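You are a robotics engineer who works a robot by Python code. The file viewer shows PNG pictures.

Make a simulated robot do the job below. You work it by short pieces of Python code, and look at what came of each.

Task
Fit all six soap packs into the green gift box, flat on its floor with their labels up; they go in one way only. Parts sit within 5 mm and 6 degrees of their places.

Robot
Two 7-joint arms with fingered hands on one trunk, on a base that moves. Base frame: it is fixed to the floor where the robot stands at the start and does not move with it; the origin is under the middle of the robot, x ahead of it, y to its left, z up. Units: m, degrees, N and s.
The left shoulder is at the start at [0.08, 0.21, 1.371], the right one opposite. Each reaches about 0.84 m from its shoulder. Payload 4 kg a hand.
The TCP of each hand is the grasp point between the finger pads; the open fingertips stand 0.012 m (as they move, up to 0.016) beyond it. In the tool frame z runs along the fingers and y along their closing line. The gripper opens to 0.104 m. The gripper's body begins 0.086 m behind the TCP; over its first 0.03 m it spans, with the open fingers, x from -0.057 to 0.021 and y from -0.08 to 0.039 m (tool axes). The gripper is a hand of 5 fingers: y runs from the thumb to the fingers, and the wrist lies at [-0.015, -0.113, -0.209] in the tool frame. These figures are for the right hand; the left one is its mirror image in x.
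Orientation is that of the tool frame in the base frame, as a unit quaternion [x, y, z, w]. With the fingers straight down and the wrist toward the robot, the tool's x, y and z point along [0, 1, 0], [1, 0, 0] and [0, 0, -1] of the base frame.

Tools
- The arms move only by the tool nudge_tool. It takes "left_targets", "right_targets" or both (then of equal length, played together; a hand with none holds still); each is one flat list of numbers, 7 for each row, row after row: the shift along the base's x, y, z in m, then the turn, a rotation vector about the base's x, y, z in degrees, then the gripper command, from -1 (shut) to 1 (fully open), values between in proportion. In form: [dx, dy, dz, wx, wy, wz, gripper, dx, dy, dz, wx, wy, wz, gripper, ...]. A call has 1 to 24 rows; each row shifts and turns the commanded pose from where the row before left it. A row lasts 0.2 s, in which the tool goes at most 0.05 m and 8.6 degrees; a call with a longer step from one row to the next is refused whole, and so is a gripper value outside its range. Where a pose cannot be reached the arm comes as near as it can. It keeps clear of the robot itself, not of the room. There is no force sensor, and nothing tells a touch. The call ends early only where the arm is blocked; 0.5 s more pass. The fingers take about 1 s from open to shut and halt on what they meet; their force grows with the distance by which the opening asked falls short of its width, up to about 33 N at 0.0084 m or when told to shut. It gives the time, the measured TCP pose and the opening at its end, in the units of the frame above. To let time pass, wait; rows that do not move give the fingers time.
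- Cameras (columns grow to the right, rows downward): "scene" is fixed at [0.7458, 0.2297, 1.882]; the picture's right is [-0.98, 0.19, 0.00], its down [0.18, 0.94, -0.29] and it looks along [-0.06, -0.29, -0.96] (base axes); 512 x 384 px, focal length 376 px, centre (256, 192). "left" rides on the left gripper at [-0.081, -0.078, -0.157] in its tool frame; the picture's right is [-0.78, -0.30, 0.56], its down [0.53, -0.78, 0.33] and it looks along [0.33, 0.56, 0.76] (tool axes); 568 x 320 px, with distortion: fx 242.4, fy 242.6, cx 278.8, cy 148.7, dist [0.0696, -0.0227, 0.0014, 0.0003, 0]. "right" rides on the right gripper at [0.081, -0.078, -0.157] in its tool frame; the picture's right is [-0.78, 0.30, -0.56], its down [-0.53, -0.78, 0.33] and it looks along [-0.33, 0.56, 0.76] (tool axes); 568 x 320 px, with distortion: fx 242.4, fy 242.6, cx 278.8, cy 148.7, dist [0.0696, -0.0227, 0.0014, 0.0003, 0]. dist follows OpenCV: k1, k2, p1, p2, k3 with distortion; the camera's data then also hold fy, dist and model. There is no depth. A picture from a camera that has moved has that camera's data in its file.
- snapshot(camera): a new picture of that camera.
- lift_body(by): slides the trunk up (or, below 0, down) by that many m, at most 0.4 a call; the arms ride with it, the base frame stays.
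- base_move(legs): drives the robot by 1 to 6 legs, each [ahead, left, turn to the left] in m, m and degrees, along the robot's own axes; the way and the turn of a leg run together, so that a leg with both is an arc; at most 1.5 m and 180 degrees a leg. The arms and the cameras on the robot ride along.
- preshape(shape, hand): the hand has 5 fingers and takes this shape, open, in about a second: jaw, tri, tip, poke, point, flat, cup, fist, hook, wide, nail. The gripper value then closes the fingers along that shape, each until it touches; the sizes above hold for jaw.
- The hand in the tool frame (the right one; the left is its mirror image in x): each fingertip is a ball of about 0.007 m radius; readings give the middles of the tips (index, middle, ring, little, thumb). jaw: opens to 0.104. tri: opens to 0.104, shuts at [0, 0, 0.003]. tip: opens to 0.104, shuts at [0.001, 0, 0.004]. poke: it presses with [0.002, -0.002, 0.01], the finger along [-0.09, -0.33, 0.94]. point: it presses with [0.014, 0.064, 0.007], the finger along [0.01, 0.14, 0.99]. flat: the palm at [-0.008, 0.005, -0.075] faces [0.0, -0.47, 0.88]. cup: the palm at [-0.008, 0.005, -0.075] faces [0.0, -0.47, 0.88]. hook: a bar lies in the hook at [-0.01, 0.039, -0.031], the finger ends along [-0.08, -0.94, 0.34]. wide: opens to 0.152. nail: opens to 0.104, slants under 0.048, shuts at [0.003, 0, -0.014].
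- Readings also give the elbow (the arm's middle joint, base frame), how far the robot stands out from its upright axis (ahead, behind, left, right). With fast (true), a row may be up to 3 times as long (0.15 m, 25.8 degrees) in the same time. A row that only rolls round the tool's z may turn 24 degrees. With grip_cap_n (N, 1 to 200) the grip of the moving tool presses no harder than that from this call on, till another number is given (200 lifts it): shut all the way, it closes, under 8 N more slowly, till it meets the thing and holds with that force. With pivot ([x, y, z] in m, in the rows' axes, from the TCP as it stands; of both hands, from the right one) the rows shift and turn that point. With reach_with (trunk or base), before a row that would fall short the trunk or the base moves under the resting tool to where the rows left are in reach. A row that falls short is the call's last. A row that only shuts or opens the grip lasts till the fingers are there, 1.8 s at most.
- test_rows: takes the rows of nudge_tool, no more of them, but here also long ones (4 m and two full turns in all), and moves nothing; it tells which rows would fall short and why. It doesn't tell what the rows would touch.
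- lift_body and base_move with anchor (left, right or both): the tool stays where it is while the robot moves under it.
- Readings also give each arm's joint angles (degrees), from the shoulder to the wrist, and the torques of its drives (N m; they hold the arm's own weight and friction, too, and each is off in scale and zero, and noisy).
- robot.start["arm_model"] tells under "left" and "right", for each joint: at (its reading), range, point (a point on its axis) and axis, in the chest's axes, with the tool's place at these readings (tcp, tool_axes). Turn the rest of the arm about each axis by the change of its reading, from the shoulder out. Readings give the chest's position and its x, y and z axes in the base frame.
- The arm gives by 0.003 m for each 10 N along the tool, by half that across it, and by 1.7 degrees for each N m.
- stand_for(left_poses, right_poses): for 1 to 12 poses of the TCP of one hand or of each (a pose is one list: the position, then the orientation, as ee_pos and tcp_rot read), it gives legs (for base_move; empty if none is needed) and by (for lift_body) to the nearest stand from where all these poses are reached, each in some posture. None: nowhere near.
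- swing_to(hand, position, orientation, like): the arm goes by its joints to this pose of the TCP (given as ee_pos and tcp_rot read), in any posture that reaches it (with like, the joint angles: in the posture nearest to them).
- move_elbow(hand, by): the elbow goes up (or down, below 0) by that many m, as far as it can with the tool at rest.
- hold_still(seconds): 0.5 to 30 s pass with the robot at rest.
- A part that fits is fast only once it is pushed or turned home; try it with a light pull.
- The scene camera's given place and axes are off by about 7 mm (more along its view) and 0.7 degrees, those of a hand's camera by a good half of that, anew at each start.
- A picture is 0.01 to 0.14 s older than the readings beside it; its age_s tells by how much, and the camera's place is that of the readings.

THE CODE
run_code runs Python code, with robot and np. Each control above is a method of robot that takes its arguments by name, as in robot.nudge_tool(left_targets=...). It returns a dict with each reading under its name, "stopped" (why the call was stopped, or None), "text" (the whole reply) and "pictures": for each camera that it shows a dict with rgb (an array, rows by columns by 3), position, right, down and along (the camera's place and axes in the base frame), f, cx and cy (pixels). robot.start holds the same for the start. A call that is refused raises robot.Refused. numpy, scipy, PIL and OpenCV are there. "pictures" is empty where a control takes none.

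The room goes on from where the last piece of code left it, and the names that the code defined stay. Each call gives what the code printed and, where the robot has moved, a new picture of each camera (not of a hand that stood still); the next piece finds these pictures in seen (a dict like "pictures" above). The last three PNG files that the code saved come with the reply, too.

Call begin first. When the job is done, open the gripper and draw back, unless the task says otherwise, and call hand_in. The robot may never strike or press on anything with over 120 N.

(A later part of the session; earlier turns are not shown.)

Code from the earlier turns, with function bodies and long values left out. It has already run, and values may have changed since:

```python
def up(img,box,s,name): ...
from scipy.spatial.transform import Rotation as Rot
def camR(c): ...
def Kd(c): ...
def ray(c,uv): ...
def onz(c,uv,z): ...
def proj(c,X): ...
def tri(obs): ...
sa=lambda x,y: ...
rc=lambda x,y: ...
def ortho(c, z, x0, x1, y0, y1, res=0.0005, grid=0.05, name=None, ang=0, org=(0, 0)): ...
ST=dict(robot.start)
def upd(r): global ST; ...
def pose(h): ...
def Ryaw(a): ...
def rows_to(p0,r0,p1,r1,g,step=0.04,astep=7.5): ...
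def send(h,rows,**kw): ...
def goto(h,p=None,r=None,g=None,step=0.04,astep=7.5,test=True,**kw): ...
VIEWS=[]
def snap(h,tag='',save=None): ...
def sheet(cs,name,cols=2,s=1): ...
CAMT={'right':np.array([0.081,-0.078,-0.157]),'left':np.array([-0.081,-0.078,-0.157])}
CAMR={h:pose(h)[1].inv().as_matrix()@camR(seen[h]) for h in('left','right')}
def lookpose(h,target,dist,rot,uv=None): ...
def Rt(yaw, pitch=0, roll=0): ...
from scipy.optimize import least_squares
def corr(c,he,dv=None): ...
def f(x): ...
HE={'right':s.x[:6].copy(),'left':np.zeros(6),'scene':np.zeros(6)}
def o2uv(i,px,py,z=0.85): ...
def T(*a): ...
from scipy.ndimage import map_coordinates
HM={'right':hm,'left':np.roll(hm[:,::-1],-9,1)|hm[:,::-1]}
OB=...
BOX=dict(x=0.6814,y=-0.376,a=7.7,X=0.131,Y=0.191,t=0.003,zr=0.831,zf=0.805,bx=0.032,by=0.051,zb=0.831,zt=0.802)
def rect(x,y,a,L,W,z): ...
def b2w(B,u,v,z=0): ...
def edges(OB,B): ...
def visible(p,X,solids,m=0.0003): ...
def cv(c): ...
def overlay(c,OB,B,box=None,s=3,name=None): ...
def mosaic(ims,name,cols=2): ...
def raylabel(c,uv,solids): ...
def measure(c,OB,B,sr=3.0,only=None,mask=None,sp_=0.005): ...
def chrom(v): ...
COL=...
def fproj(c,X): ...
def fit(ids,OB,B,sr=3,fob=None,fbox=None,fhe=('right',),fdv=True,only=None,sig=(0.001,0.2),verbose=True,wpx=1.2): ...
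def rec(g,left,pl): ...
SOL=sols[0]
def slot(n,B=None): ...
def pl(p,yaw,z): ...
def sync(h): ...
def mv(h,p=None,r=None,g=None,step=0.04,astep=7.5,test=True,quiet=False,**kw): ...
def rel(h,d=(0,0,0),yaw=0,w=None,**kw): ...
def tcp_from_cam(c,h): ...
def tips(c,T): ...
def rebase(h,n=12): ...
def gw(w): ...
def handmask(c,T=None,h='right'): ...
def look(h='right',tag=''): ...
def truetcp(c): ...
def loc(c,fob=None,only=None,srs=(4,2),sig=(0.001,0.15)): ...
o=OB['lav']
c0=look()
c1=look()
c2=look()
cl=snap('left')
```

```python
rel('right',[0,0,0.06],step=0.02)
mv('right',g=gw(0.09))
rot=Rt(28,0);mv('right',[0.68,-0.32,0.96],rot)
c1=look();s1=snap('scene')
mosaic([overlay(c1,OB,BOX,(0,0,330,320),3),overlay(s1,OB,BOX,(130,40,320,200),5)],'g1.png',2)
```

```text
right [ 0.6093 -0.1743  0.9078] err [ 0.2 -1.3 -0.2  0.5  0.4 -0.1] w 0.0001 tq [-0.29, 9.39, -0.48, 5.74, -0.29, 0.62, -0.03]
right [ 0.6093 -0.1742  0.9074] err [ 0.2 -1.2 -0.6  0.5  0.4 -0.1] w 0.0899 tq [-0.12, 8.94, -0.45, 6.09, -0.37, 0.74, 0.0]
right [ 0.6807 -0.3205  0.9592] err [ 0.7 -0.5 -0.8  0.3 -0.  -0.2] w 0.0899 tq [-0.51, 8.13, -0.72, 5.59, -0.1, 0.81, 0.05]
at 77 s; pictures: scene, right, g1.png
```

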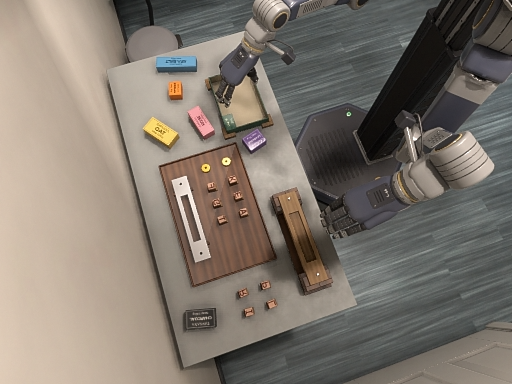

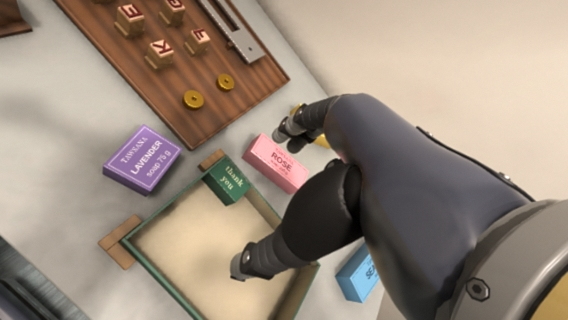

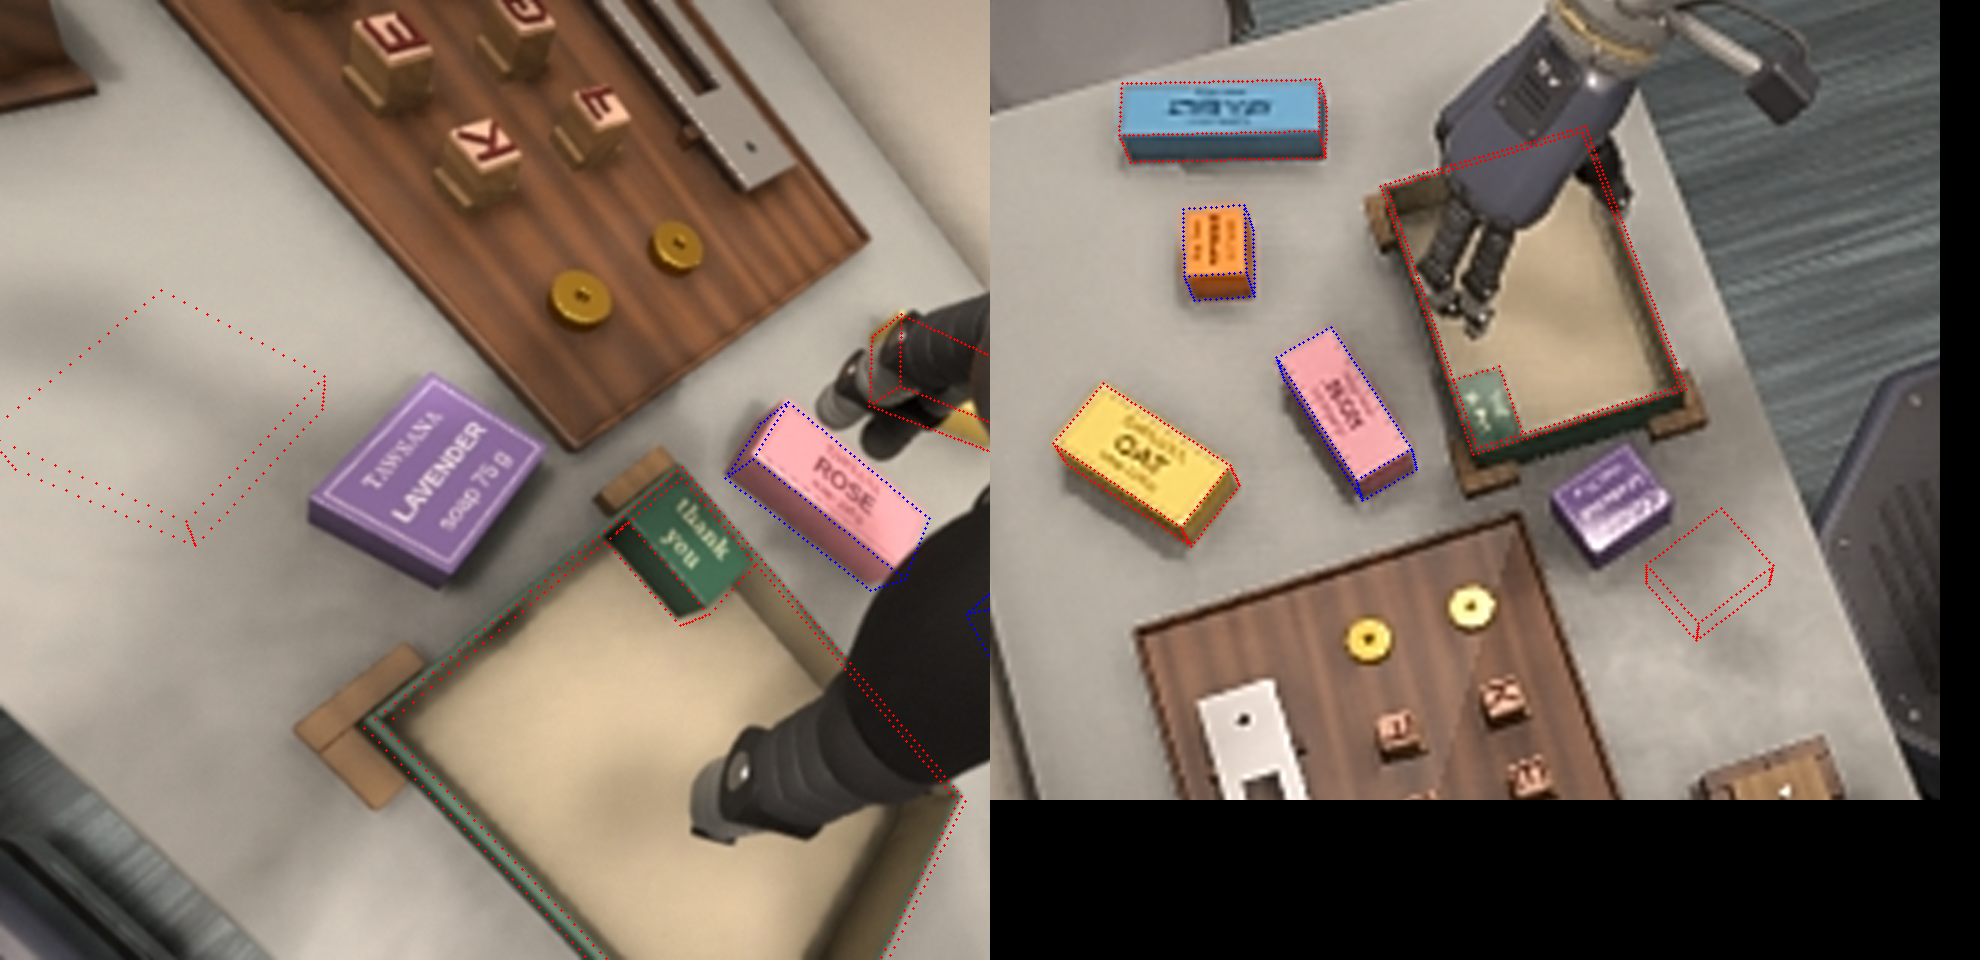

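```python
def initfrom(c,n,uv,z=0.831):
    X=onz(cv(c),uv,z)[:,:2];m=X.mean(0);e1=X[1]-X[0]+X[2]-X[3];e2=X[2]-X[1]+X[3]-X[0]
    e=e1 if np.linalg.norm(e1)>np.linalg.norm(e2) else e2
    a=(np.degrees(np.arctan2(e[1],e[0]))+90)%180-90
    OB[n][:3]=[m[0],m[1],a];print(n,np.array(OB[n]),np.linalg.norm(e1)/2,np.linalg.norm(e2)/2)
initfrom(c1,'lav',np.array([(432,372),(548,447),(437,565),(310,495)])/3-.33)
loc(c1,fob={'lav':[0,1,2]})
o=OB['lav']
mv('right',[o[0],o[1],0.90],Ryaw(o[2]),g=gw(0.076))
c2=look();loc(c2,fob={'lav':[0,1,2]})
mv('right',[o[0],o[1],0.86],step=0.02)
c3=look();loc(c3)
mosaic([overlay(c,OB,BOX,(120,80,400,320),3) for c in(c2,c3)],'g1.png',2)
```

```text
lav [ 0.6593 -0.224  22.0165  0.0585  0.0485  0.831 ] 0.04547455674513952 0.05786028369296573
{27: (264, 0.15)}
lav [ 0.6593 -0.2279 24.7947  0.0585  0.0485  0.831 ] [0.3 0.3 0.5]
dv [-0.24 -2.35 -0.46 -0.07  0.03 -0.04] true-cmd [ 0.82 -0.29 -1.05  0.22 -0.02 -0.17]
right [ 0.6596 -0.2303  0.9004] err [ 0.3 -2.4  0.4  0.2  0.3  0.1] w 0.0766 tq [0.21, 8.4, -0.32, 6.37, -0.18, 0.88, -0.04]
{29: (47, 0.22)}
lav [ 0.6589 -0.2283 25.2364  0.0585  0.0485  0.831 ] [0.8 1.  0.7]
dv [ 0.52 -0.38  0.49 -0.05 -0.02  0.04] true-cmd [-0.09 -1.28 -0.4   0.08  0.31  0.28]
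right [ 0.6594 -0.2293  0.8596] err [ 0.1 -1.4 -0.4 -0.1  0.3 -0.2] w 0.0773 tq [-0.12, 8.92, -0.49, 6.45, -0.27, 0.73, 0.02]
{30: (28, 0.11)}
dv [-0.81 -0.07 -0.66 -0.01  0.02  0.01] true-cmd [-0.56 -0.29 -0.31  0.05  0.35 -0.21]
at 79 s; pictures: scene, right, g1.png
```

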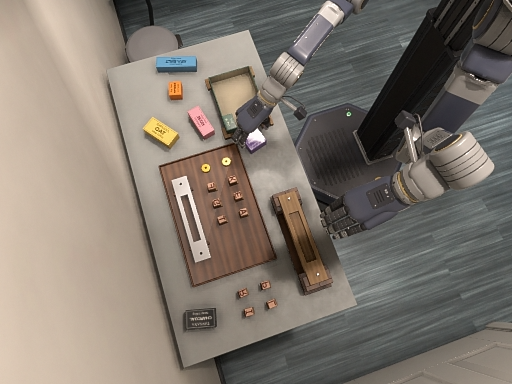

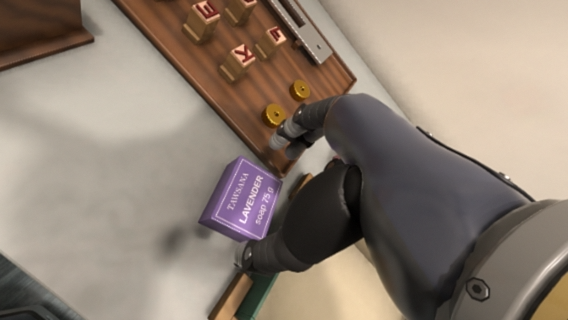

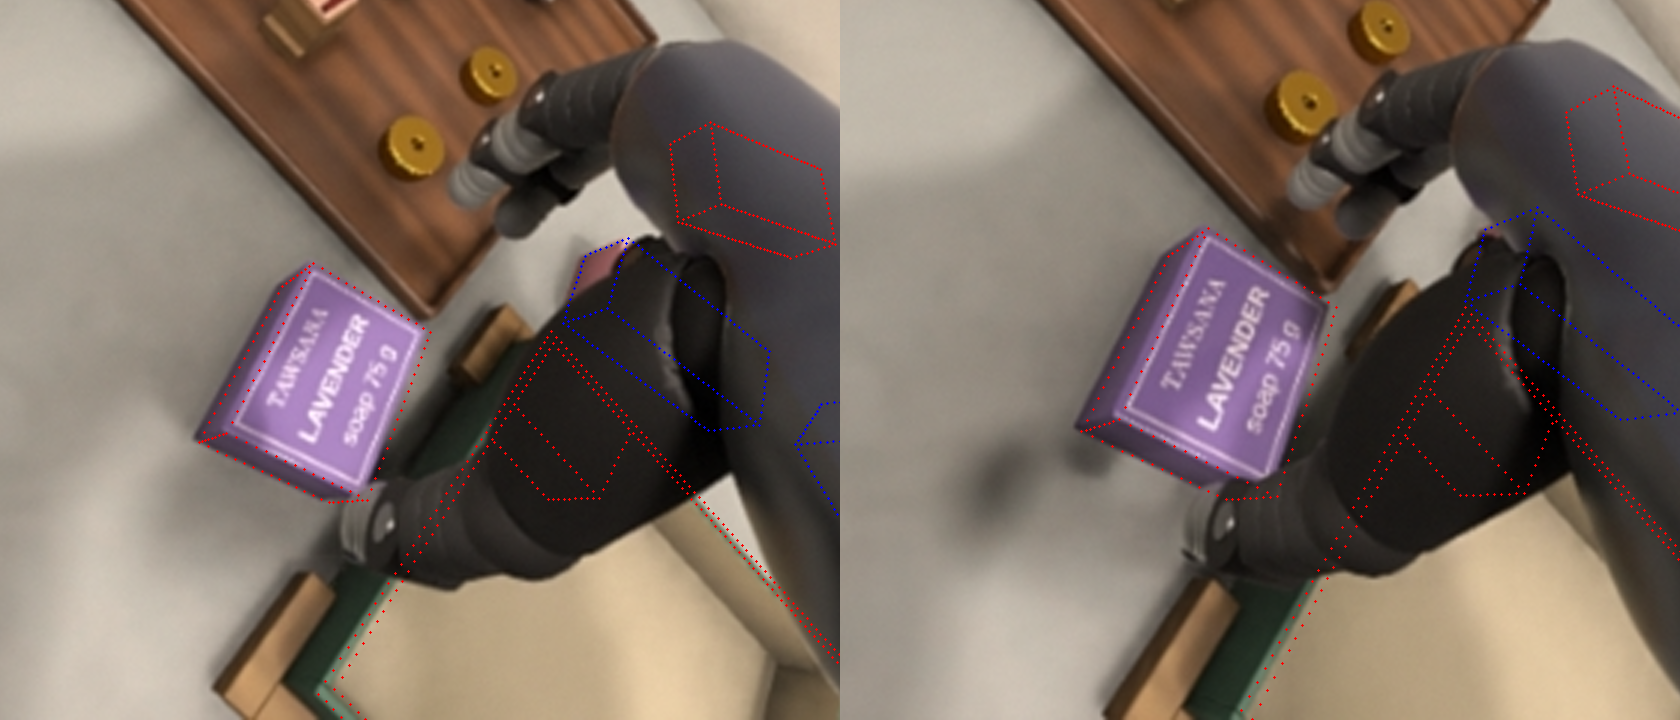

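```python
import inspect
def measure(c,OB,B,sr=3.0,only=None,mask=None,sp_=0.004):
    cc=cv(c);E,so=edges(OB,B);img=c['rgb'].astype('f4');H,W=img.shape[:2];out=[]
    if mask is None: mask=c.get('mask',HM.get(c['cam']))
    nP=len(OB);names=list(OB)
    for key,(a,b) in E.items():
        if only and key[0] not in only: continue
        Ln=np.linalg.norm(b-a);n=max(2,int(Ln/sp_/(1.5 if key[0]=='box' else 1)));ts=(np.arange(n)+.5)/n*(1-0.004/Ln)+0.002/Ln
        X=a+(b-a)*ts[:,None];Y=(X-cc['position'])@camR(cc)
        ok=visible(cc['position'],X,so)&(Y[:,2]>0.02)&(np.hypot(Y[:,0],Y[:,1])<1.5*Y[:,2])
        if not ok.any(): continue
        X=X[ok];ts=ts[ok];u=proj(cc,X);tn=proj(cc,X+(b-a)/Ln*1e-3)-u;ln=np.linalg.norm(tn,axis=1);tn/=ln[:,None];nn=np.c_[-tn[:,1],tn[:,0]]
        wd=1.6 if key[0]=='box' else 2.0
        l=[raylabel(cc,u+nn*o,so) for o in(-wd,-0.3,0.3,wd)]
        for j in range(len(X)):
            if not(4<u[j,0]<W-5 and 4<u[j,1]<H-5) or ln[j]*Ln*1e3<5: continue
            if mask is not None and mask[int(u[j,1]),int(u[j,0])]: continue
            lm,lp=l[1][j],l[2][j]
            if lm==lp or l[0][j]!=lm or l[3][j]!=lp: continue
            s_=np.arange(-sr-1,sr+1.01,0.25)
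            pts=u[j]+nn[j]*s_[:,None,None]+tn[j]*np.array([-1.5,-.5,.5,1.5])[None,:,None]
            pr=np.stack([map_coordinates(img[...,ch],[pts[...,1],pts[...,0]],order=1,mode='nearest').mean(1) for ch in range(3)],-1)
            g=pr[6:]-pr[:-6];sg=s_[3:-3]
            om,op=lm//4,lp//4
            if key[0]=='box':
                if key[1]=='o' and om and op: continue
                if key[1]=='i' and (om==nP+5 or op==nP+5): continue
                sgn=1 if (lp%4==2 and nP<op<=nP+4) else -1
                sc=sgn*((g[:,1]-g[:,0])); thr=6
                oth=om if sgn==1 else op
                if 0<oth<=nP and names[oth-1] in('blue','char'): sc=sgn*(g[:,1]-g[:,2]) if names[oth-1]=='blue' else sgn*g[:,1]
            elif om==op:
                if 2 not in(lm%4,lp%4) or key[0]=='char': continue
                sgn=1 if lp%4==2 else -1
                sc=sgn*g.sum(1)/1.7; thr=12
                if key[0]=='lav': sc=sgn*(g[:,2]-g[:,1]);thr=7
            else:
                sc=np.linalg.norm(g,axis=1); thr=15
                if key[0] in OB:
                    sgn=1 if op==names.index(key[0])+1 else -1
                    if key[0]=='char': sc=-sgn*g.sum(1)/1.7;thr=15
                    else: sc=sgn*g@COL[key[0]]; thr=8
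            k=np.argmax(sc*np.exp(-0.5*(sg/(sr*1.2))**2))
            while 0<k<len(sc)-1 and max(sc[k-1],sc[k+1])>sc[k]: k+=1 if sc[k+1]>sc[k-1] else -1
            if k in(0,len(sc)-1) or sc[k]<thr: continue
            lo,hi=max(0,k-4),min(len(sc),k+5);w=np.clip(sc[lo:hi]-0.5*sc[k],0,None);off=(w*sg[lo:hi]).sum()/w.sum()
            out.append((key,ts[j],u[j]+nn[j]*off,nn[j]))
    return out
OB['lav'][1]+=0.001
for sr in(3,2): fit([c1['id'],c2['id'],c3['id']],OB,BOX,sr,fob={'lav':range(6)},fbox=[],fhe=(),sig=(0.001,0.1),verbose=sr==2)
print('tray rim',tri([(cv(VIEWS[12]),np.array([702/4-.4,40+525/4-.4])),(cv(VIEWS[13]),np.array([271/4-.4,303/4-.4])),(cv(c1),np.array([578/3-.3,442/3-.3]))]))
loc(c3)
mosaic([overlay(c,OB,BOX,(160,130,300,260),6) for c in(c2,c3)],'g1.png',2)
```

```text
{27: (359, 0.1), 29: (65, 0.19), 30: (52, 0.11)}
lav [ 0.6593 -0.2276 24.9884  0.0591  0.0493  0.8307] [0.3 0.2 0.3 0.3 0.3 0.8]
tray rim (array([ 0.7144, -0.2391,  0.8116]), [array([ 0.9, -0.2]), array([-1.1, -0.5]), array([-0.1,  1.3])])
{30: (52, 0.11)}
dv [-0.09 -1.32  0.39 -0.02  0.02  0.02] true-cmd [ 0.16 -1.54  0.75  0.03  0.35 -0.2 ]
at 79 s; pictures: g1.png
```

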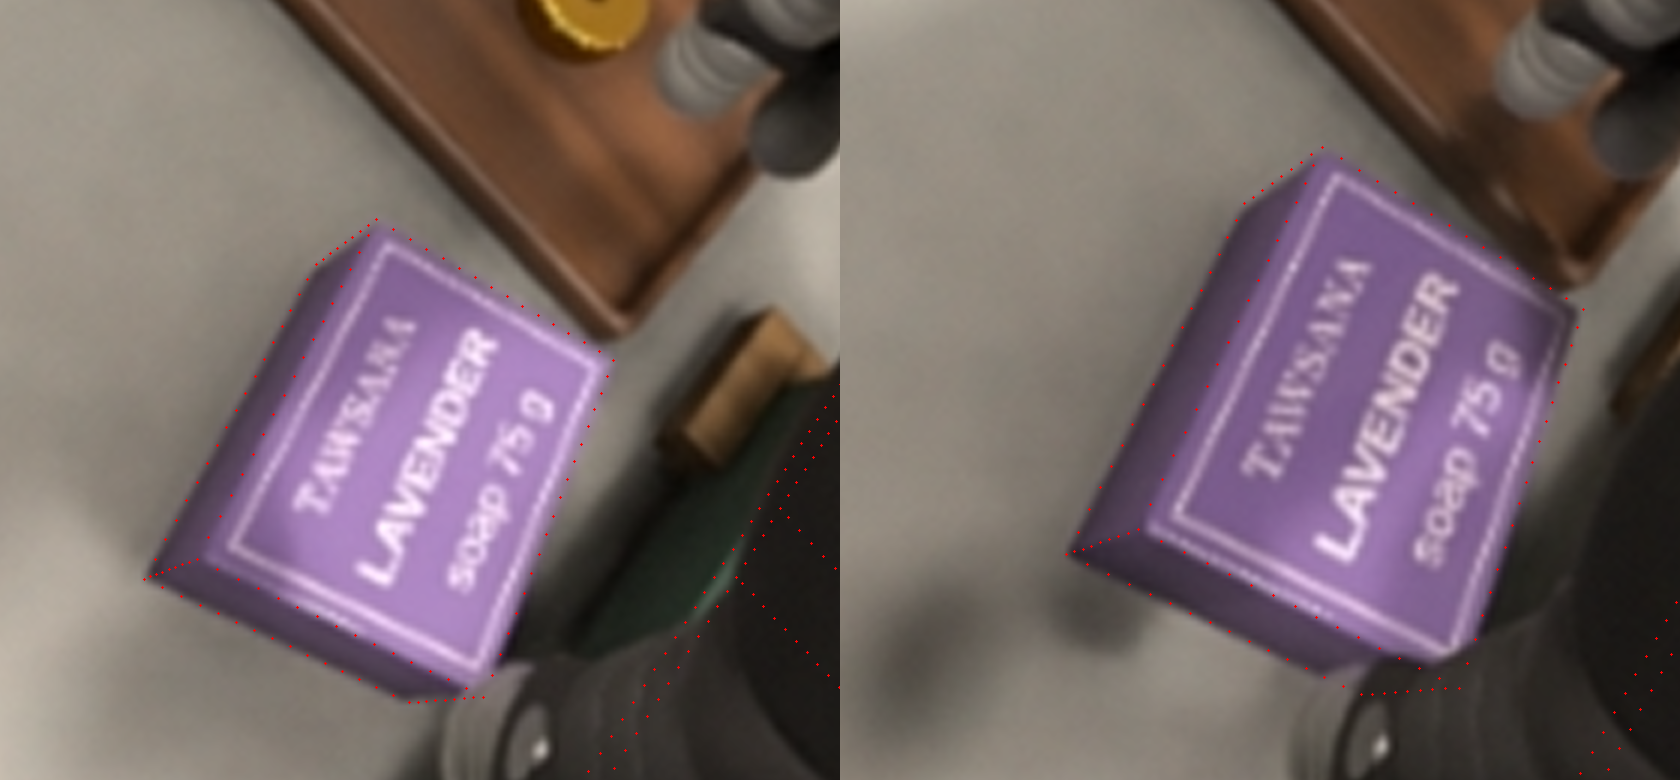

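```python
OB['lav'][3:6]=[0.0588,0.049,0.8309]
o=OB['lav']
mv('right',[o[0],o[1]+0.0012,0.8285],Ryaw(o[2]+0.1),step=0.011)
c0=look();loc(c0)
overlay(c0,OB,BOX,(170,110,400,320),4,'g1.png');
```

```text
right [ 0.6589 -0.2265  0.8283] err [-0.4 -0.1 -0.2 -0.   0.4 -0.1] w 0.0773 tq [-0.5, 9.09, -0.59, 6.08, -0.37, 0.81, 0.05]
{31: (59, 0.06)}
dv [ 0.11 -1.76 -0.28  0.04  0.11 -0.  ] true-cmd [-0.53 -0.87  1.05 -0.07  0.58 -0.12]
at 80 s; pictures: scene, right, g1.png
```

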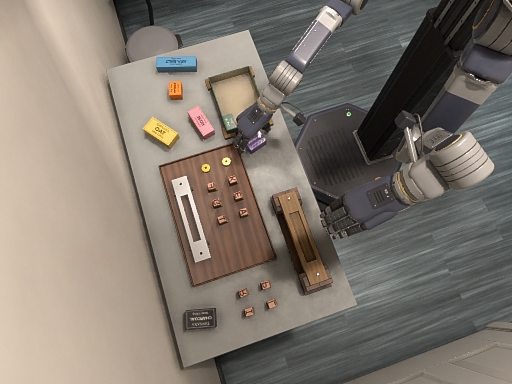

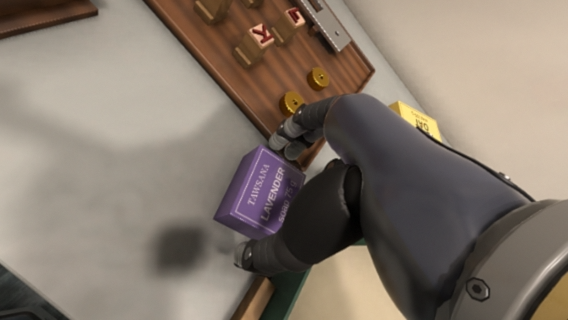

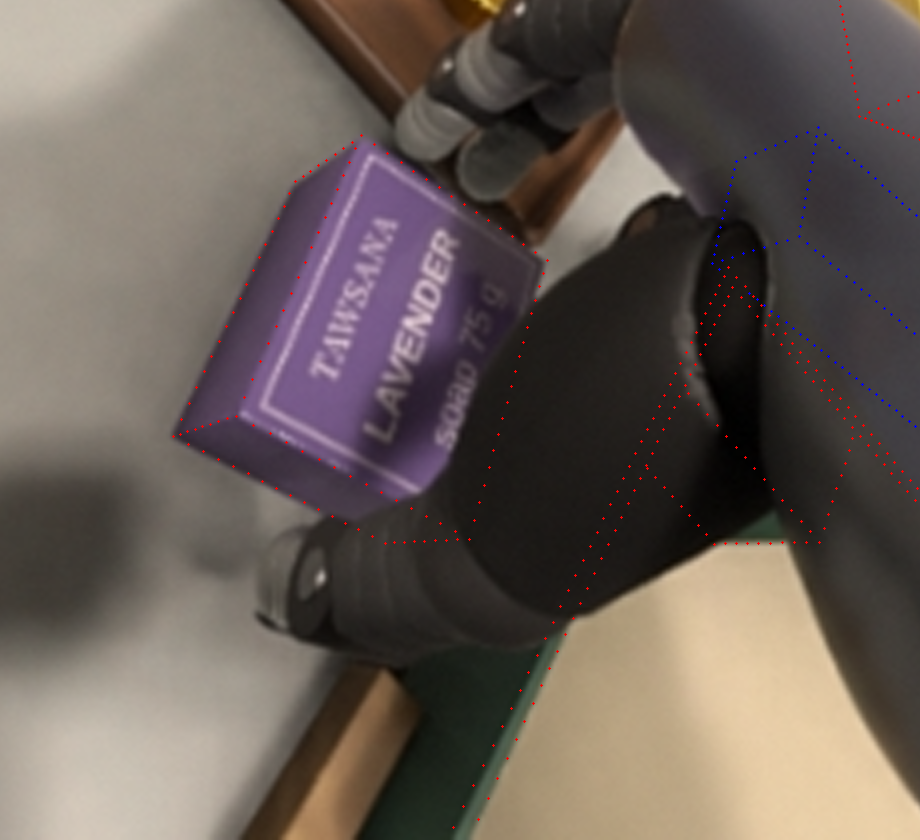

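```python
HE['zero']=np.zeros(6)
FAR=dict(BOX);FAR['x']=50
HP=0.0294
def toolcam(c):
    h=c['cam'];d=dict(c);d['position']=CAMT[h];d['right'],d['down'],d['along']=CAMR[h].T;d.pop('tcp',None);d.pop('dv',None)
    d=corr(d,HE[h]);d['cam']='zero';return d
def inframe(c,p,R):
    d=dict(c);d['position']=R.inv().apply(c['position']-p)
    for k in('right','down','along'): d[k]=R.inv().apply(c[k])
    return d
def heldfit(c,n,T0,sig=(0.0015,0.0015,0.0007,1.5,1.5,1.5),srs=(4,2,1.5),mask=None):
    # T0=(p,R): the pack's frame (origin in the middle of its top face) in the tool frame
    tc=toolcam(c);ob={n:[0,0,0,OB[n][3],OB[n][4],0,-HP]};E=edges(ob,FAR)[0];x=np.zeros(6)
    sg=np.r_[sig[:3],np.radians(sig[3:])]
    mk=lambda x:(T0[0]+x[:3],Rot.from_rotvec(x[3:])*T0[1])
    for sr in srs:
        M=measure(inframe(tc,*mk(x)),ob,FAR,sr,[n],mask,0.003)
        X=np.array([E[m[0]][0]+(E[m[0]][1]-E[m[0]][0])*m[1] for m in M]);u=np.array([m[2] for m in M]);nn=np.array([m[3] for m in M])
        def res(y,raw=False):
            p,R=mk(y*sg);r=((fproj(tc,p+R.apply(X))-u)*nn).sum(1)
            return r if raw else np.r_[np.sign(r)*0.4*np.sqrt(np.log1p((r/0.4)**2))*1.5,y]
        s=least_squares(res,x/sg);x=s.x*sg
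    sd=np.sqrt(np.diag(np.linalg.inv(s.jac.T@s.jac)))*np.r_[sg[:3]*1e3,np.degrees(sg[3:])]
    p,R=mk(x);print('held',n,len(M),np.median(abs(res(s.x,True))).round(2),'p mm',(p*1e3).round(1),'change',np.r_[x[:3]*1e3,np.degrees(x[3:])].round(2),'sd',sd.round(1),'up in tool',np.degrees(R.apply([0,0,1])[:2]).round(2))
    return p,R
def heldov(c,n,T,box=(170,110,400,320),s=4):
    return overlay(inframe(toolcam(c),*T),{n:[0,0,0,OB[n][3],OB[n][4],0,-HP]},FAR,box,s)
def packT(n,c):
    p,r=truetcp(c);o=OB[n];return r.inv().apply(np.array([o[0],o[1],o[5]])-p),r.inv()*Rot.from_euler('z',o[2],degrees=True)
T0=packT('lav',c0)
mv('right',g=gw(0.064))
mv('right',g=-1,grip_cap_n=10);print(ST['right_fingertips'])
c1=look();T1=heldfit(c1,'lav',T0)
if ST['right_gripper_width']>0.05:
    rel('right',[0,0,0.02],step=0.01)
    c2=look();print(ST['right_fingertips']);T2=heldfit(c2,'lav',T1)
    mosaic([heldov(c1,'lav',T1),heldov(c2,'lav',T2)],'g1.png')
```

```text
right [ 0.6586 -0.2266  0.8284] err [-0.7 -0.2 -0.1 -0.   0.4 -0.1] w 0.0641 tq [-0.06, 9.02, -0.53, 6.09, -0.27, 0.76, 0.0]
right [ 0.6586 -0.2266  0.8284] err [-0.7 -0.2 -0.1 -0.   0.4 -0.1] w 0.0548 tq [-0.2, 8.69, -0.48, 6.05, -0.3, 0.86, 0.04]
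[[0.0081, 0.0336, 0.0039], [-0.0095, 0.0339, 0.0041], [-0.0247, -0.0073, -0.0568], [-0.0358, -0.0078, -0.0644], [-0.0006, -0.0357, 0.0028]]
held lav 25 0.12 p mm [-0.5  0.2 -1.4] change [ 0.   -0.17 -0.02  0.06 -0.06 -0.63] sd [0.3 0.4 0.7 1.1 1.4 0.5] up in tool [ 0.23 -0.5 ]
right [ 0.6605 -0.2269  0.8483] err [ 1.2 -0.5 -0.2 -0.   0.4 -0.1] w 0.053 tq [-0.06, 9.37, -0.44, 6.23, -0.26, 0.82, 0.01]
[[0.0082, 0.0329, 0.0041], [-0.0097, 0.0318, 0.0038], [-0.025, -0.0061, -0.0632], [-0.0363, -0.0057, -0.0701], [-0.0006, -0.0357, 0.0028]]
held lav 50 0.03 p mm [-0.7 -0.4 -1.2] change [-0.15 -0.55  0.18  1.53  0.88  1.07] sd [0.2 0.3 0.7 0.8 0.3 0.3] up in tool [-0.66  1.03]
at 83 s; pictures: scene, right, g1.png
```

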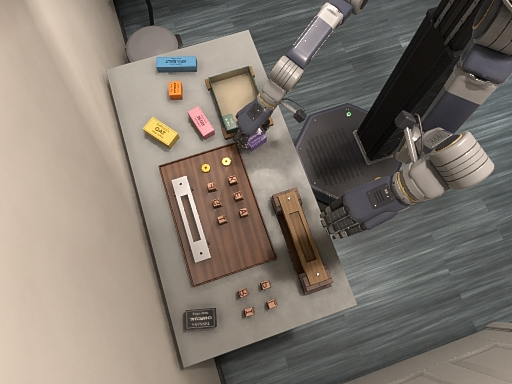

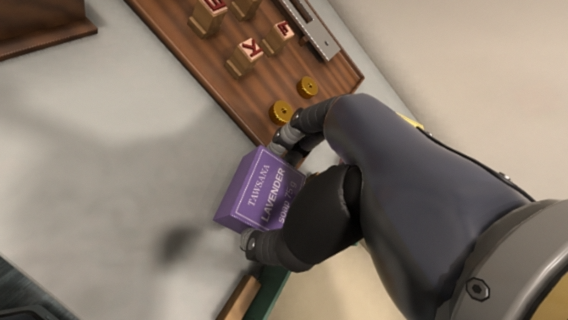

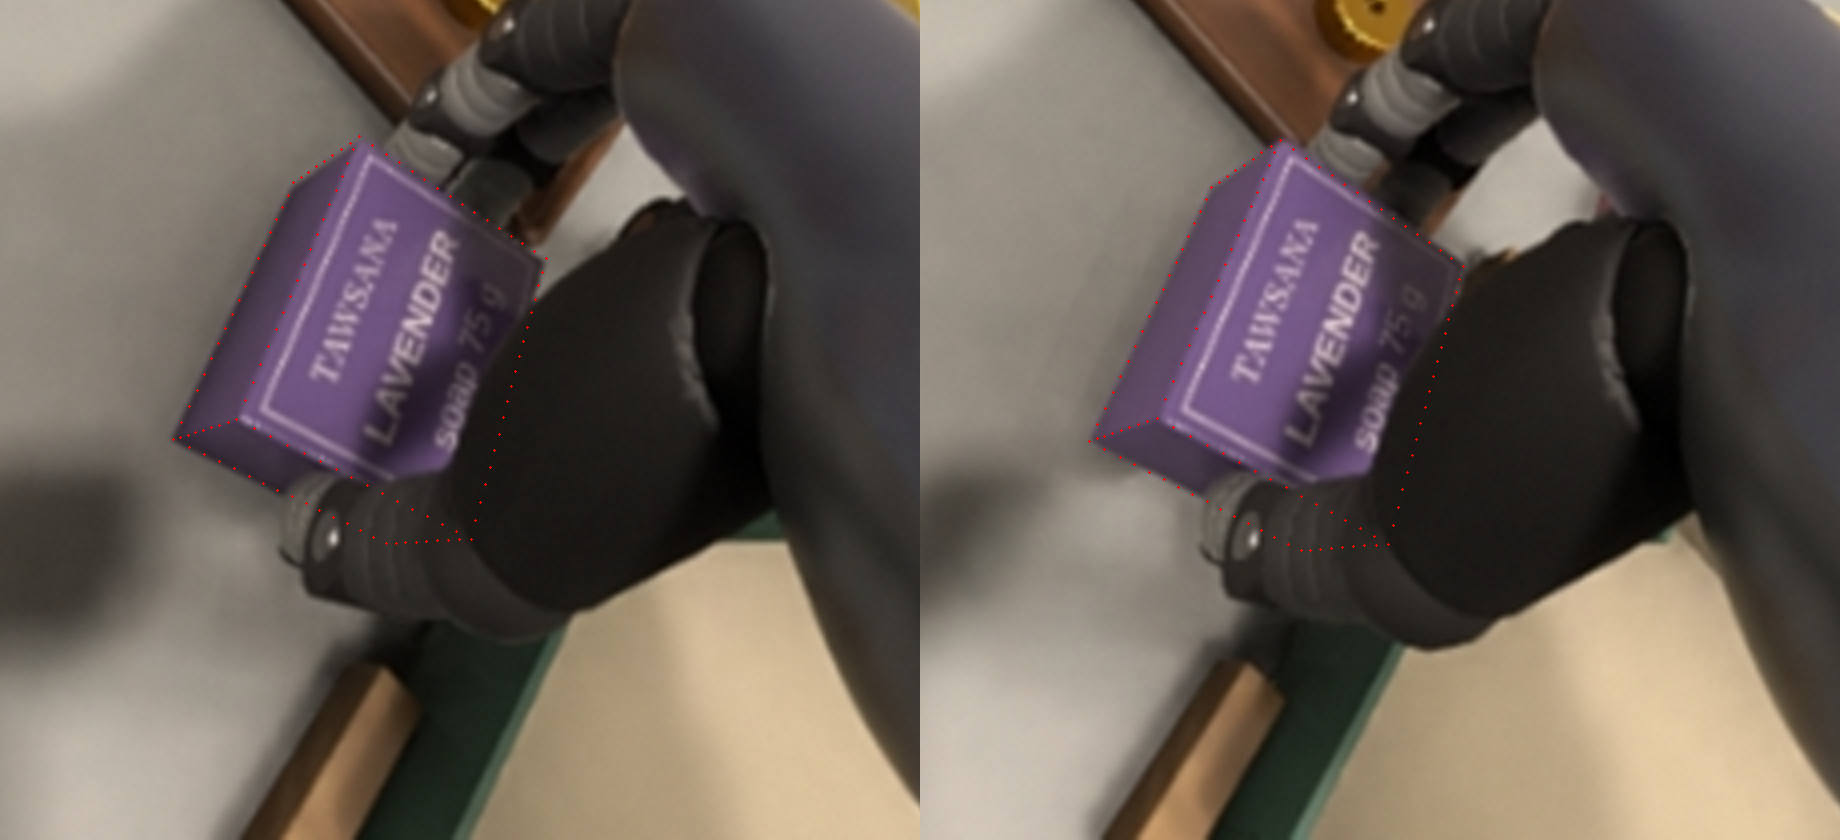

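```python
def w2b(X,B=None):
    B=B or BOX;X=np.atleast_2d(X);a=np.radians(B['a']);d=X[:,:2]-[B['x'],B['y']]
    return np.c_[(d@[np.cos(a),np.sin(a)]+B['X']/2),(d@[-np.sin(a),np.cos(a)]+B['Y']/2),X[:,2]-B['zf']]*1e3
def uvw(u,v,z=0): return b2w(BOX,u/1e3-BOX['X']/2,v/1e3-BOX['Y']/2,z)
def bvec(du,dv,dz=0): return Rot.from_euler('z',BOX['a'],degrees=True).apply([du,dv,dz])/1e3
def yawof(R): x=R.apply([1,0,0]);return np.degrees(np.arctan2(x[1],x[0]))
def wrap90(a): return (a+45)%90-45
def setheld(n,p,r,T):
    P_=p+r.apply(T[0]);OB[n][:3]=[P_[0],P_[1],yawof(r*T[1])];OB[n][5:]=[P_[2],P_[2]-HP]
def status(n,T,h='right',refit=True,only=None,sig=None):
    c=look(h)
    if refit: T=heldfit(c,n,T,sig=sig or (0.001,0.001,0.0005,1,1,1))
    setheld(n,*truetcp(c),T)
    loc(c,only=only or [k for k in list(OB)+['box','blk'] if k!=n])
    p,r=truetcp(c);setheld(n,p,r,T);P_=p+r.apply(T[0]);R=r*T[1]
    C=w2b(P_+R.apply(rect(0,0,0,OB[n][3],OB[n][4],-HP)));Ct=w2b(P_+R.apply(rect(0,0,0,OB[n][3],OB[n][4],0)))
    print('bottom u %.1f..%.1f v %.1f..%.1f z %.1f..%.1f | top u %.1f..%.1f v %.1f..%.1f | yaw err %.2f'%(C[:,0].min(),C[:,0].max(),C[:,1].min(),C[:,1].max(),C[:,2].min(),C[:,2].max(),Ct[:,0].min(),Ct[:,0].max(),Ct[:,1].min(),Ct[:,1].max(),wrap90(yawof(R)-BOX['a'])),'tilt',np.degrees(Rot.from_euler('z',-BOX['a'],degrees=True).apply(R.apply([0,0,1]))[:2]).round(1),'tcp z %.4f'%p[2])
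    return c,T,C.mean(0),wrap90(yawof(R)-BOX['a'])
def carry(n,T,u,v,z,yaw,h='right'):
    r=Ryaw(yaw);r=Rot.from_euler('z',-wrap90(yawof(r*T[1])-BOX['a']),degrees=True)*r
    p=uvw(u,v)-r.apply(T[0]+T[1].apply([0,0,-HP]));p[2]=z
    mv(h,p,r,step=0.025,astep=5)
rel('right',[0,0,0.03],step=0.015)
carry('lav',T2,100.7-29.4-3,190.3-24.5-3,0.878,7.6)
c,T,m,ye=status('lav',T2)
overlay(c,OB,BOX,(0,60,400,320),4,'g1.png');
```

```text
right [ 0.6611 -0.2268  0.8785] err [ 1.8 -0.4 -0.  -0.   0.4 -0.1] w 0.053 tq [-0.41, 9.8, -0.53, 6.2, -0.3, 0.77, 0.06]
right [ 0.6784 -0.307   0.8772] err [ 1.8  0.6 -0.8  0.4  0.1 -0.1] w 0.053 tq [-0.35, 8.33, -0.59, 6.2, -0.49, 0.69, -0.01]
held lav 54 0.16 p mm [-0.6 -0.4 -1.1] change [ 0.05  0.01  0.13 -0.24  0.37 -0.18] sd [0.2 0.3 0.5 0.6 0.3 0.3] up in tool [-1.03  0.79]
{34: (206, 0.08)}
dv [ 0.34 -1.66 -0.39  0.02  0.07  0.02] true-cmd [ 0.38 -0.95  1.55  0.45  0.23 -0.11]
bottom u 39.2..98.0 v 137.7..186.8 z 46.2..48.5 | top u 39.7..98.5 v 137.0..186.1 | yaw err 0.09 tilt [ 1.  -1.5] tcp z 0.8796
at 86 s; pictures: scene, right, g1.png
```

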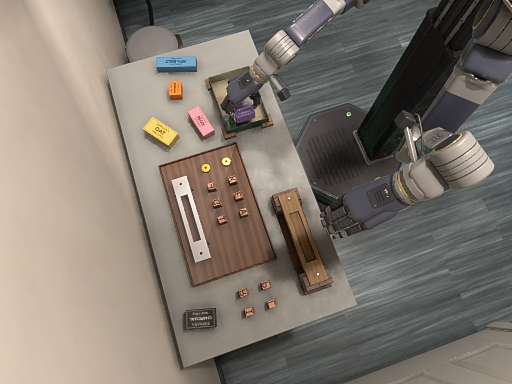

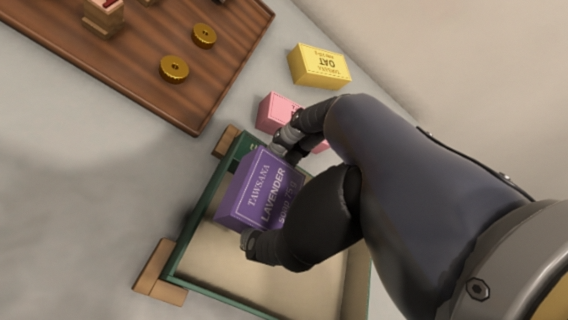

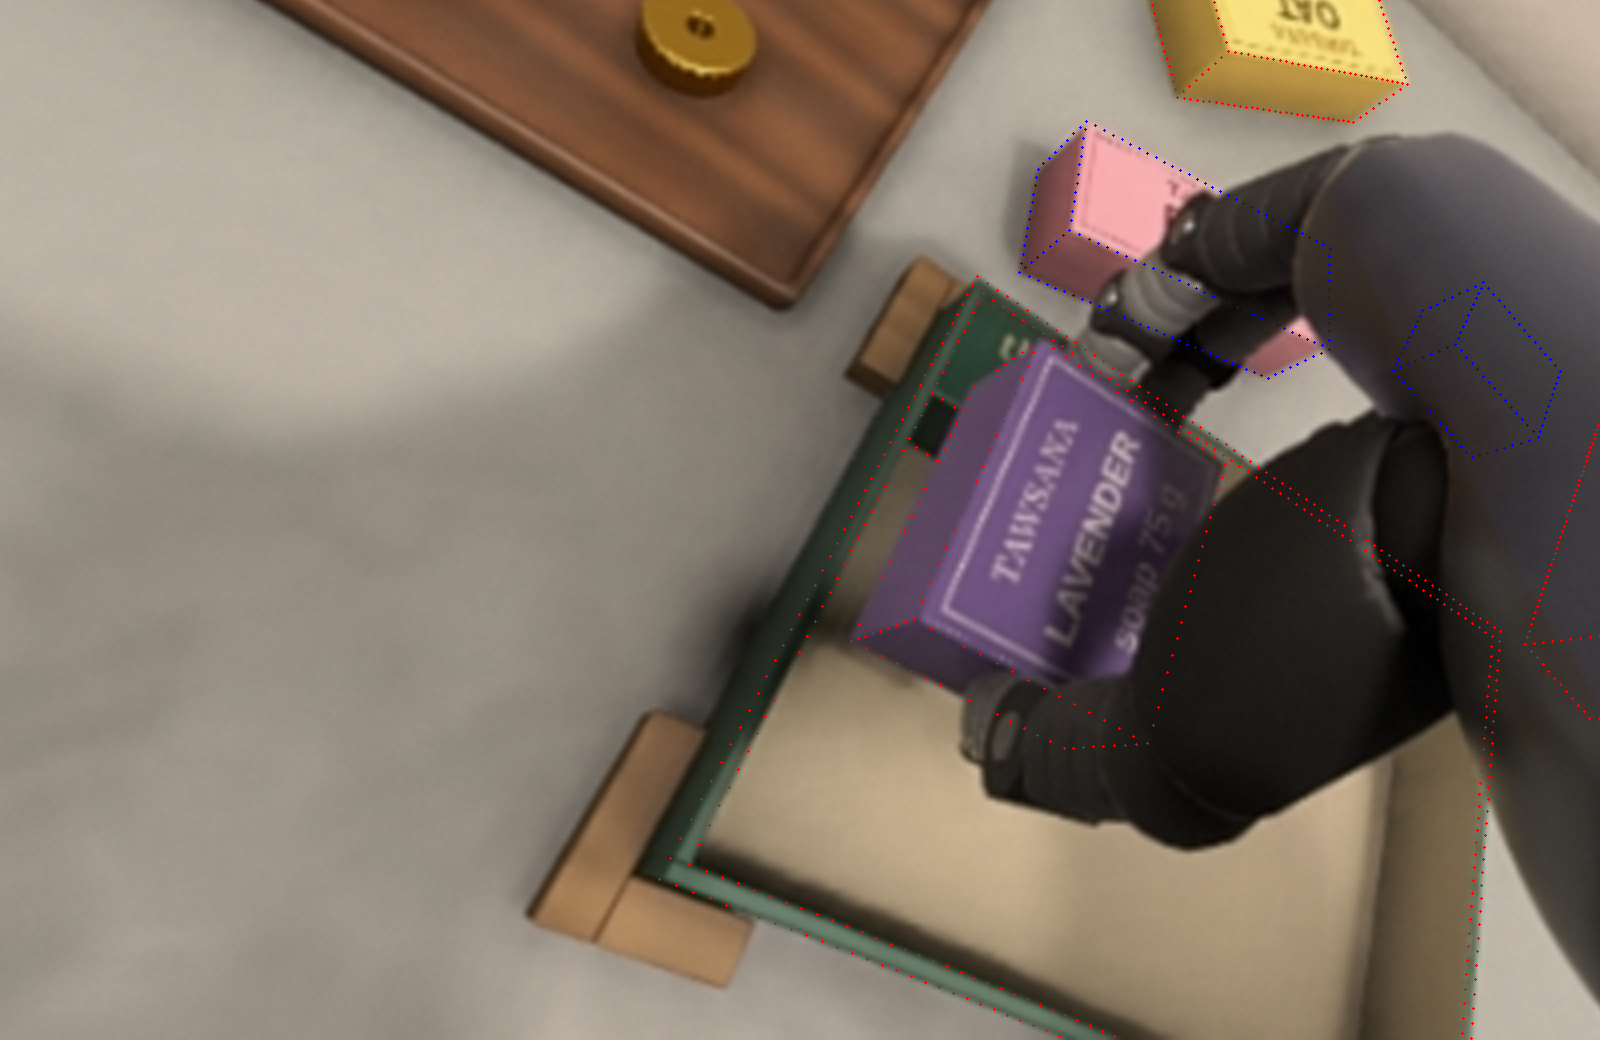

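```python
rel('right',[0,0,-0.0325],step=0.008)
c,T,m,ye=status('lav',T)
overlay(c,OB,BOX,(100,80,340,320),5,'g1.png');
```

```text
right [ 0.6764 -0.3079  0.8471] err [-0.2 -0.3  1.6  0.2  0.1  0. ] w 0.053 tq [-0.61, 6.5, -0.78, 5.9, -0.36, 0.55, 0.05]
held lav 26 0.12 p mm [-0.6 -0.5 -1. ] change [ 0.02 -0.11  0.07  0.37 -0.33  0.06] sd [0.2 0.3 0.5 0.9 0.9 0.4] up in tool [-0.69  1.16]
{35: (192, 0.19)}
dv [ 0.39 -0.8   0.51  0.02  0.03  0.01] true-cmd [-0.31 -1.15  2.06  0.4   0.16 -0.05]
bottom u 38.2..97.0 v 137.5..186.5 z 14.1..16.4 | top u 38.9..97.7 v 136.9..186.0 | yaw err 0.08 tilt [ 1.3 -1.1] tcp z 0.8476
at 87 s; pictures: scene, right, g1.png
```

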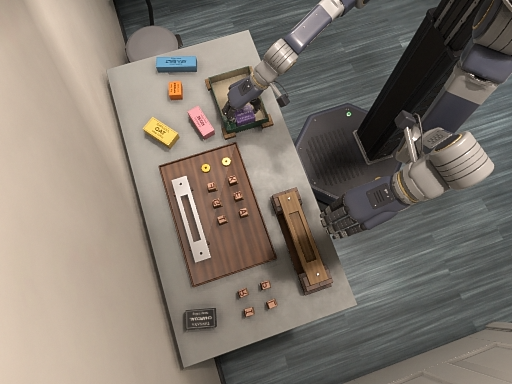

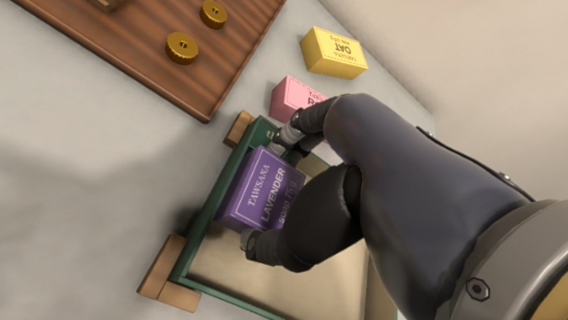

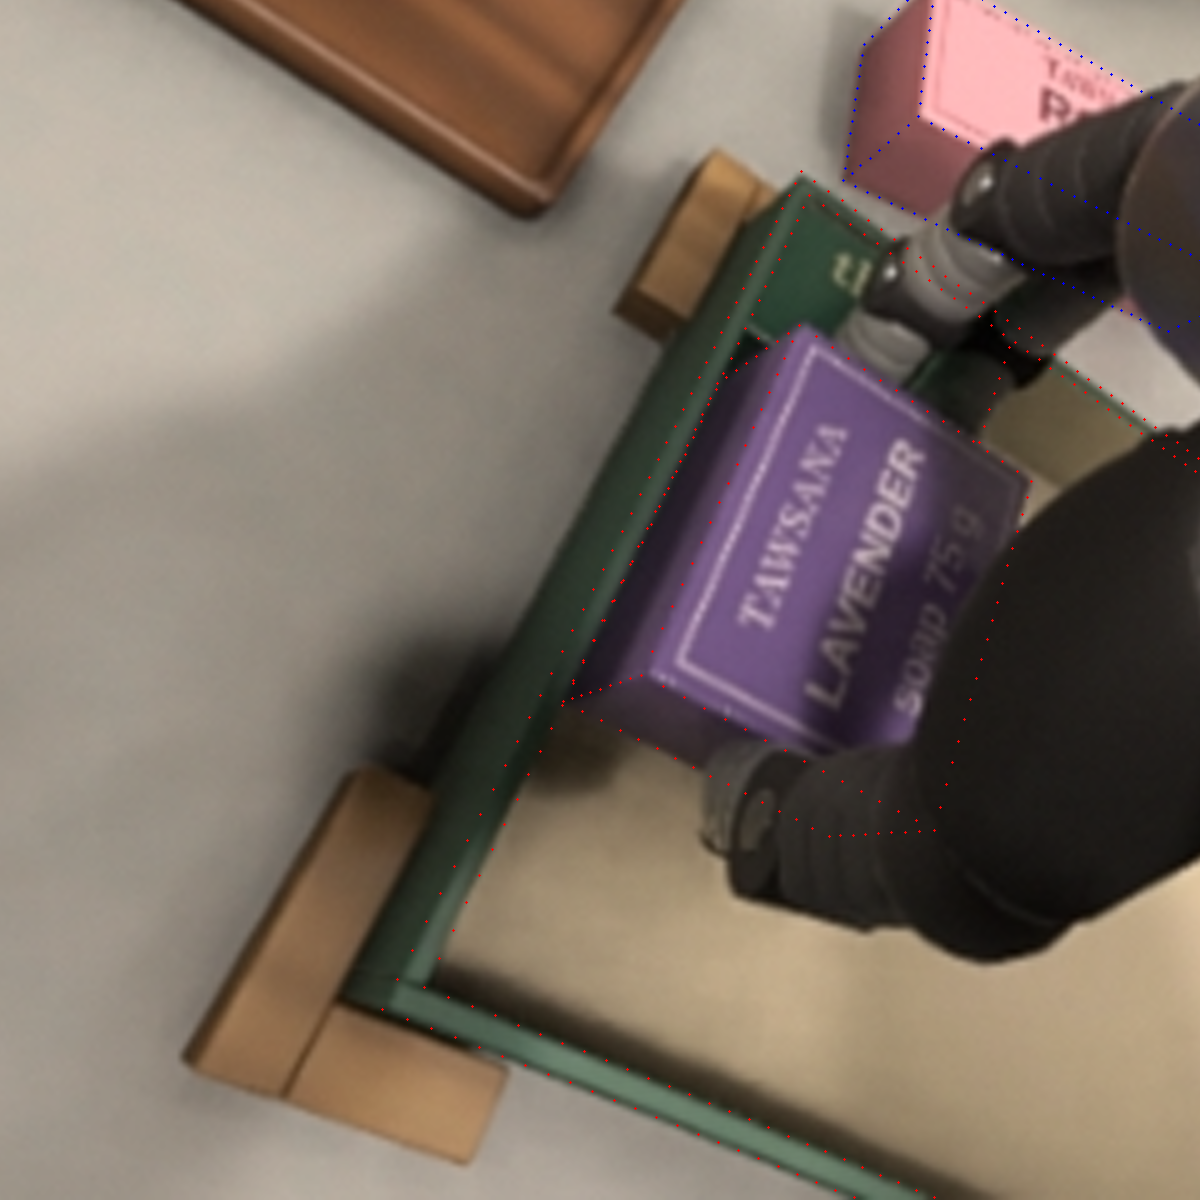

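```python
rel('right',bvec(3.0,3.3,-1.5))
c,T,m,ye=status('lav',T)
mv('right',g=gw(0.066))
upd(robot.hold_still(seconds=0.5))
c1=look()
rel('right',[0,0,0.04],step=0.02)
def setin(n,du=0,dv=0):
    u,v,a,b=SOL[n];p=slot(n)+bvec(du,dv);OB[n][:3]=[p[0],p[1],BOX['a']+(0 if a>b else 90)];OB[n][5:]=[BOX['zf']+HP,BOX['zf']]
def rep(n):
    C=w2b(rect(*OB[n][:6]));u,v,a,b=SOL[n]
    print(n,'u %.1f..%.1f v %.1f..%.1f top %.1f yaw %.2f'%(C[:,0].min(),C[:,0].max(),C[:,1].min(),C[:,1].max(),C[0,2],wrap90(OB[n][2]-BOX['a'])),'centre off',(C.mean(0)[:2]-[(u+a/2)*10+0.25,(v+b/2)*10+0.15]).round(1))
setin('lav')
mv('right',[0.70,-0.39,0.94],Ryaw(15),g=gw(0.06))
c2=look();loc(c2,fob={'lav':[0,1,2]});rep('lav')
mosaic([overlay(c1,OB,BOX,(100,80,340,320),4),overlay(c2,OB,BOX,(40,60,280,300),4)],'g1.png')
```

```text
right [ 0.6786 -0.3065  0.8467] err [-0.5 -2.5  2.7  0.3 -0.1 -0.2] w 0.0531 tq [-0.77, 7.16, -0.92, 4.64, -0.09, 0.65, 0.06]
held lav 27 0.1 p mm [-0.6 -1.1 -0.9] change [-0.02 -0.66  0.13  0.32 -0.6   0.21] sd [0.2 0.3 0.5 0.8 0.9 0.4] up in tool [-0.1   1.48]
{36: (191, 0.21)}
dv [-0.68 -2.3   0.34  0.04  0.14  0.07] true-cmd [-0.97 -2.17  3.22  0.29 -0.05 -0.06]
bottom u 39.6..98.6 v 139.4..188.6 z 13.9..15.7 | top u 40.4..99.3 v 139.2..188.4 | yaw err -0.16 tilt [ 1.4 -0.4] tcp z 0.8472
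right [ 0.6791 -0.3034  0.8463] err [-0.   0.6  2.3  0.3 -0.1 -0.2] w 0.0657 tq [-0.15, 6.63, -0.44, 4.86, -0.29, 0.51, 0.05]
right [ 0.6783 -0.303   0.8837] err [-0.8  1.  -0.3  0.2 -0.1 -0.1] w 0.0651 tq [-0.13, 7.8, -0.65, 6.03, -0.33, 0.65, -0.04]
right [ 0.7016 -0.3914  0.9403] err [ 1.6 -1.4  0.3  0.4  0.1 -0. ] w 0.0587 tq [0.0, 7.52, -0.41, 5.8, -0.11, 0.92, 0.01]
{38: (484, 0.21)}
lav [ 0.6798 -0.3063  7.9851  0.0588  0.049   0.8333  0.8039] [0.2 0.2 0.3]
dv [-0.83 -2.17  0.61 -0.01 -0.05  0.11] true-cmd [-0.15 -2.58  0.42  0.36  0.14 -0.  ]
lav u 43.1..102.1 v 139.3..188.7 top 29.4 yaw 0.32 centre off [ 2.4 -1.2]
at 91 s; pictures: scene, right, g1.png
```

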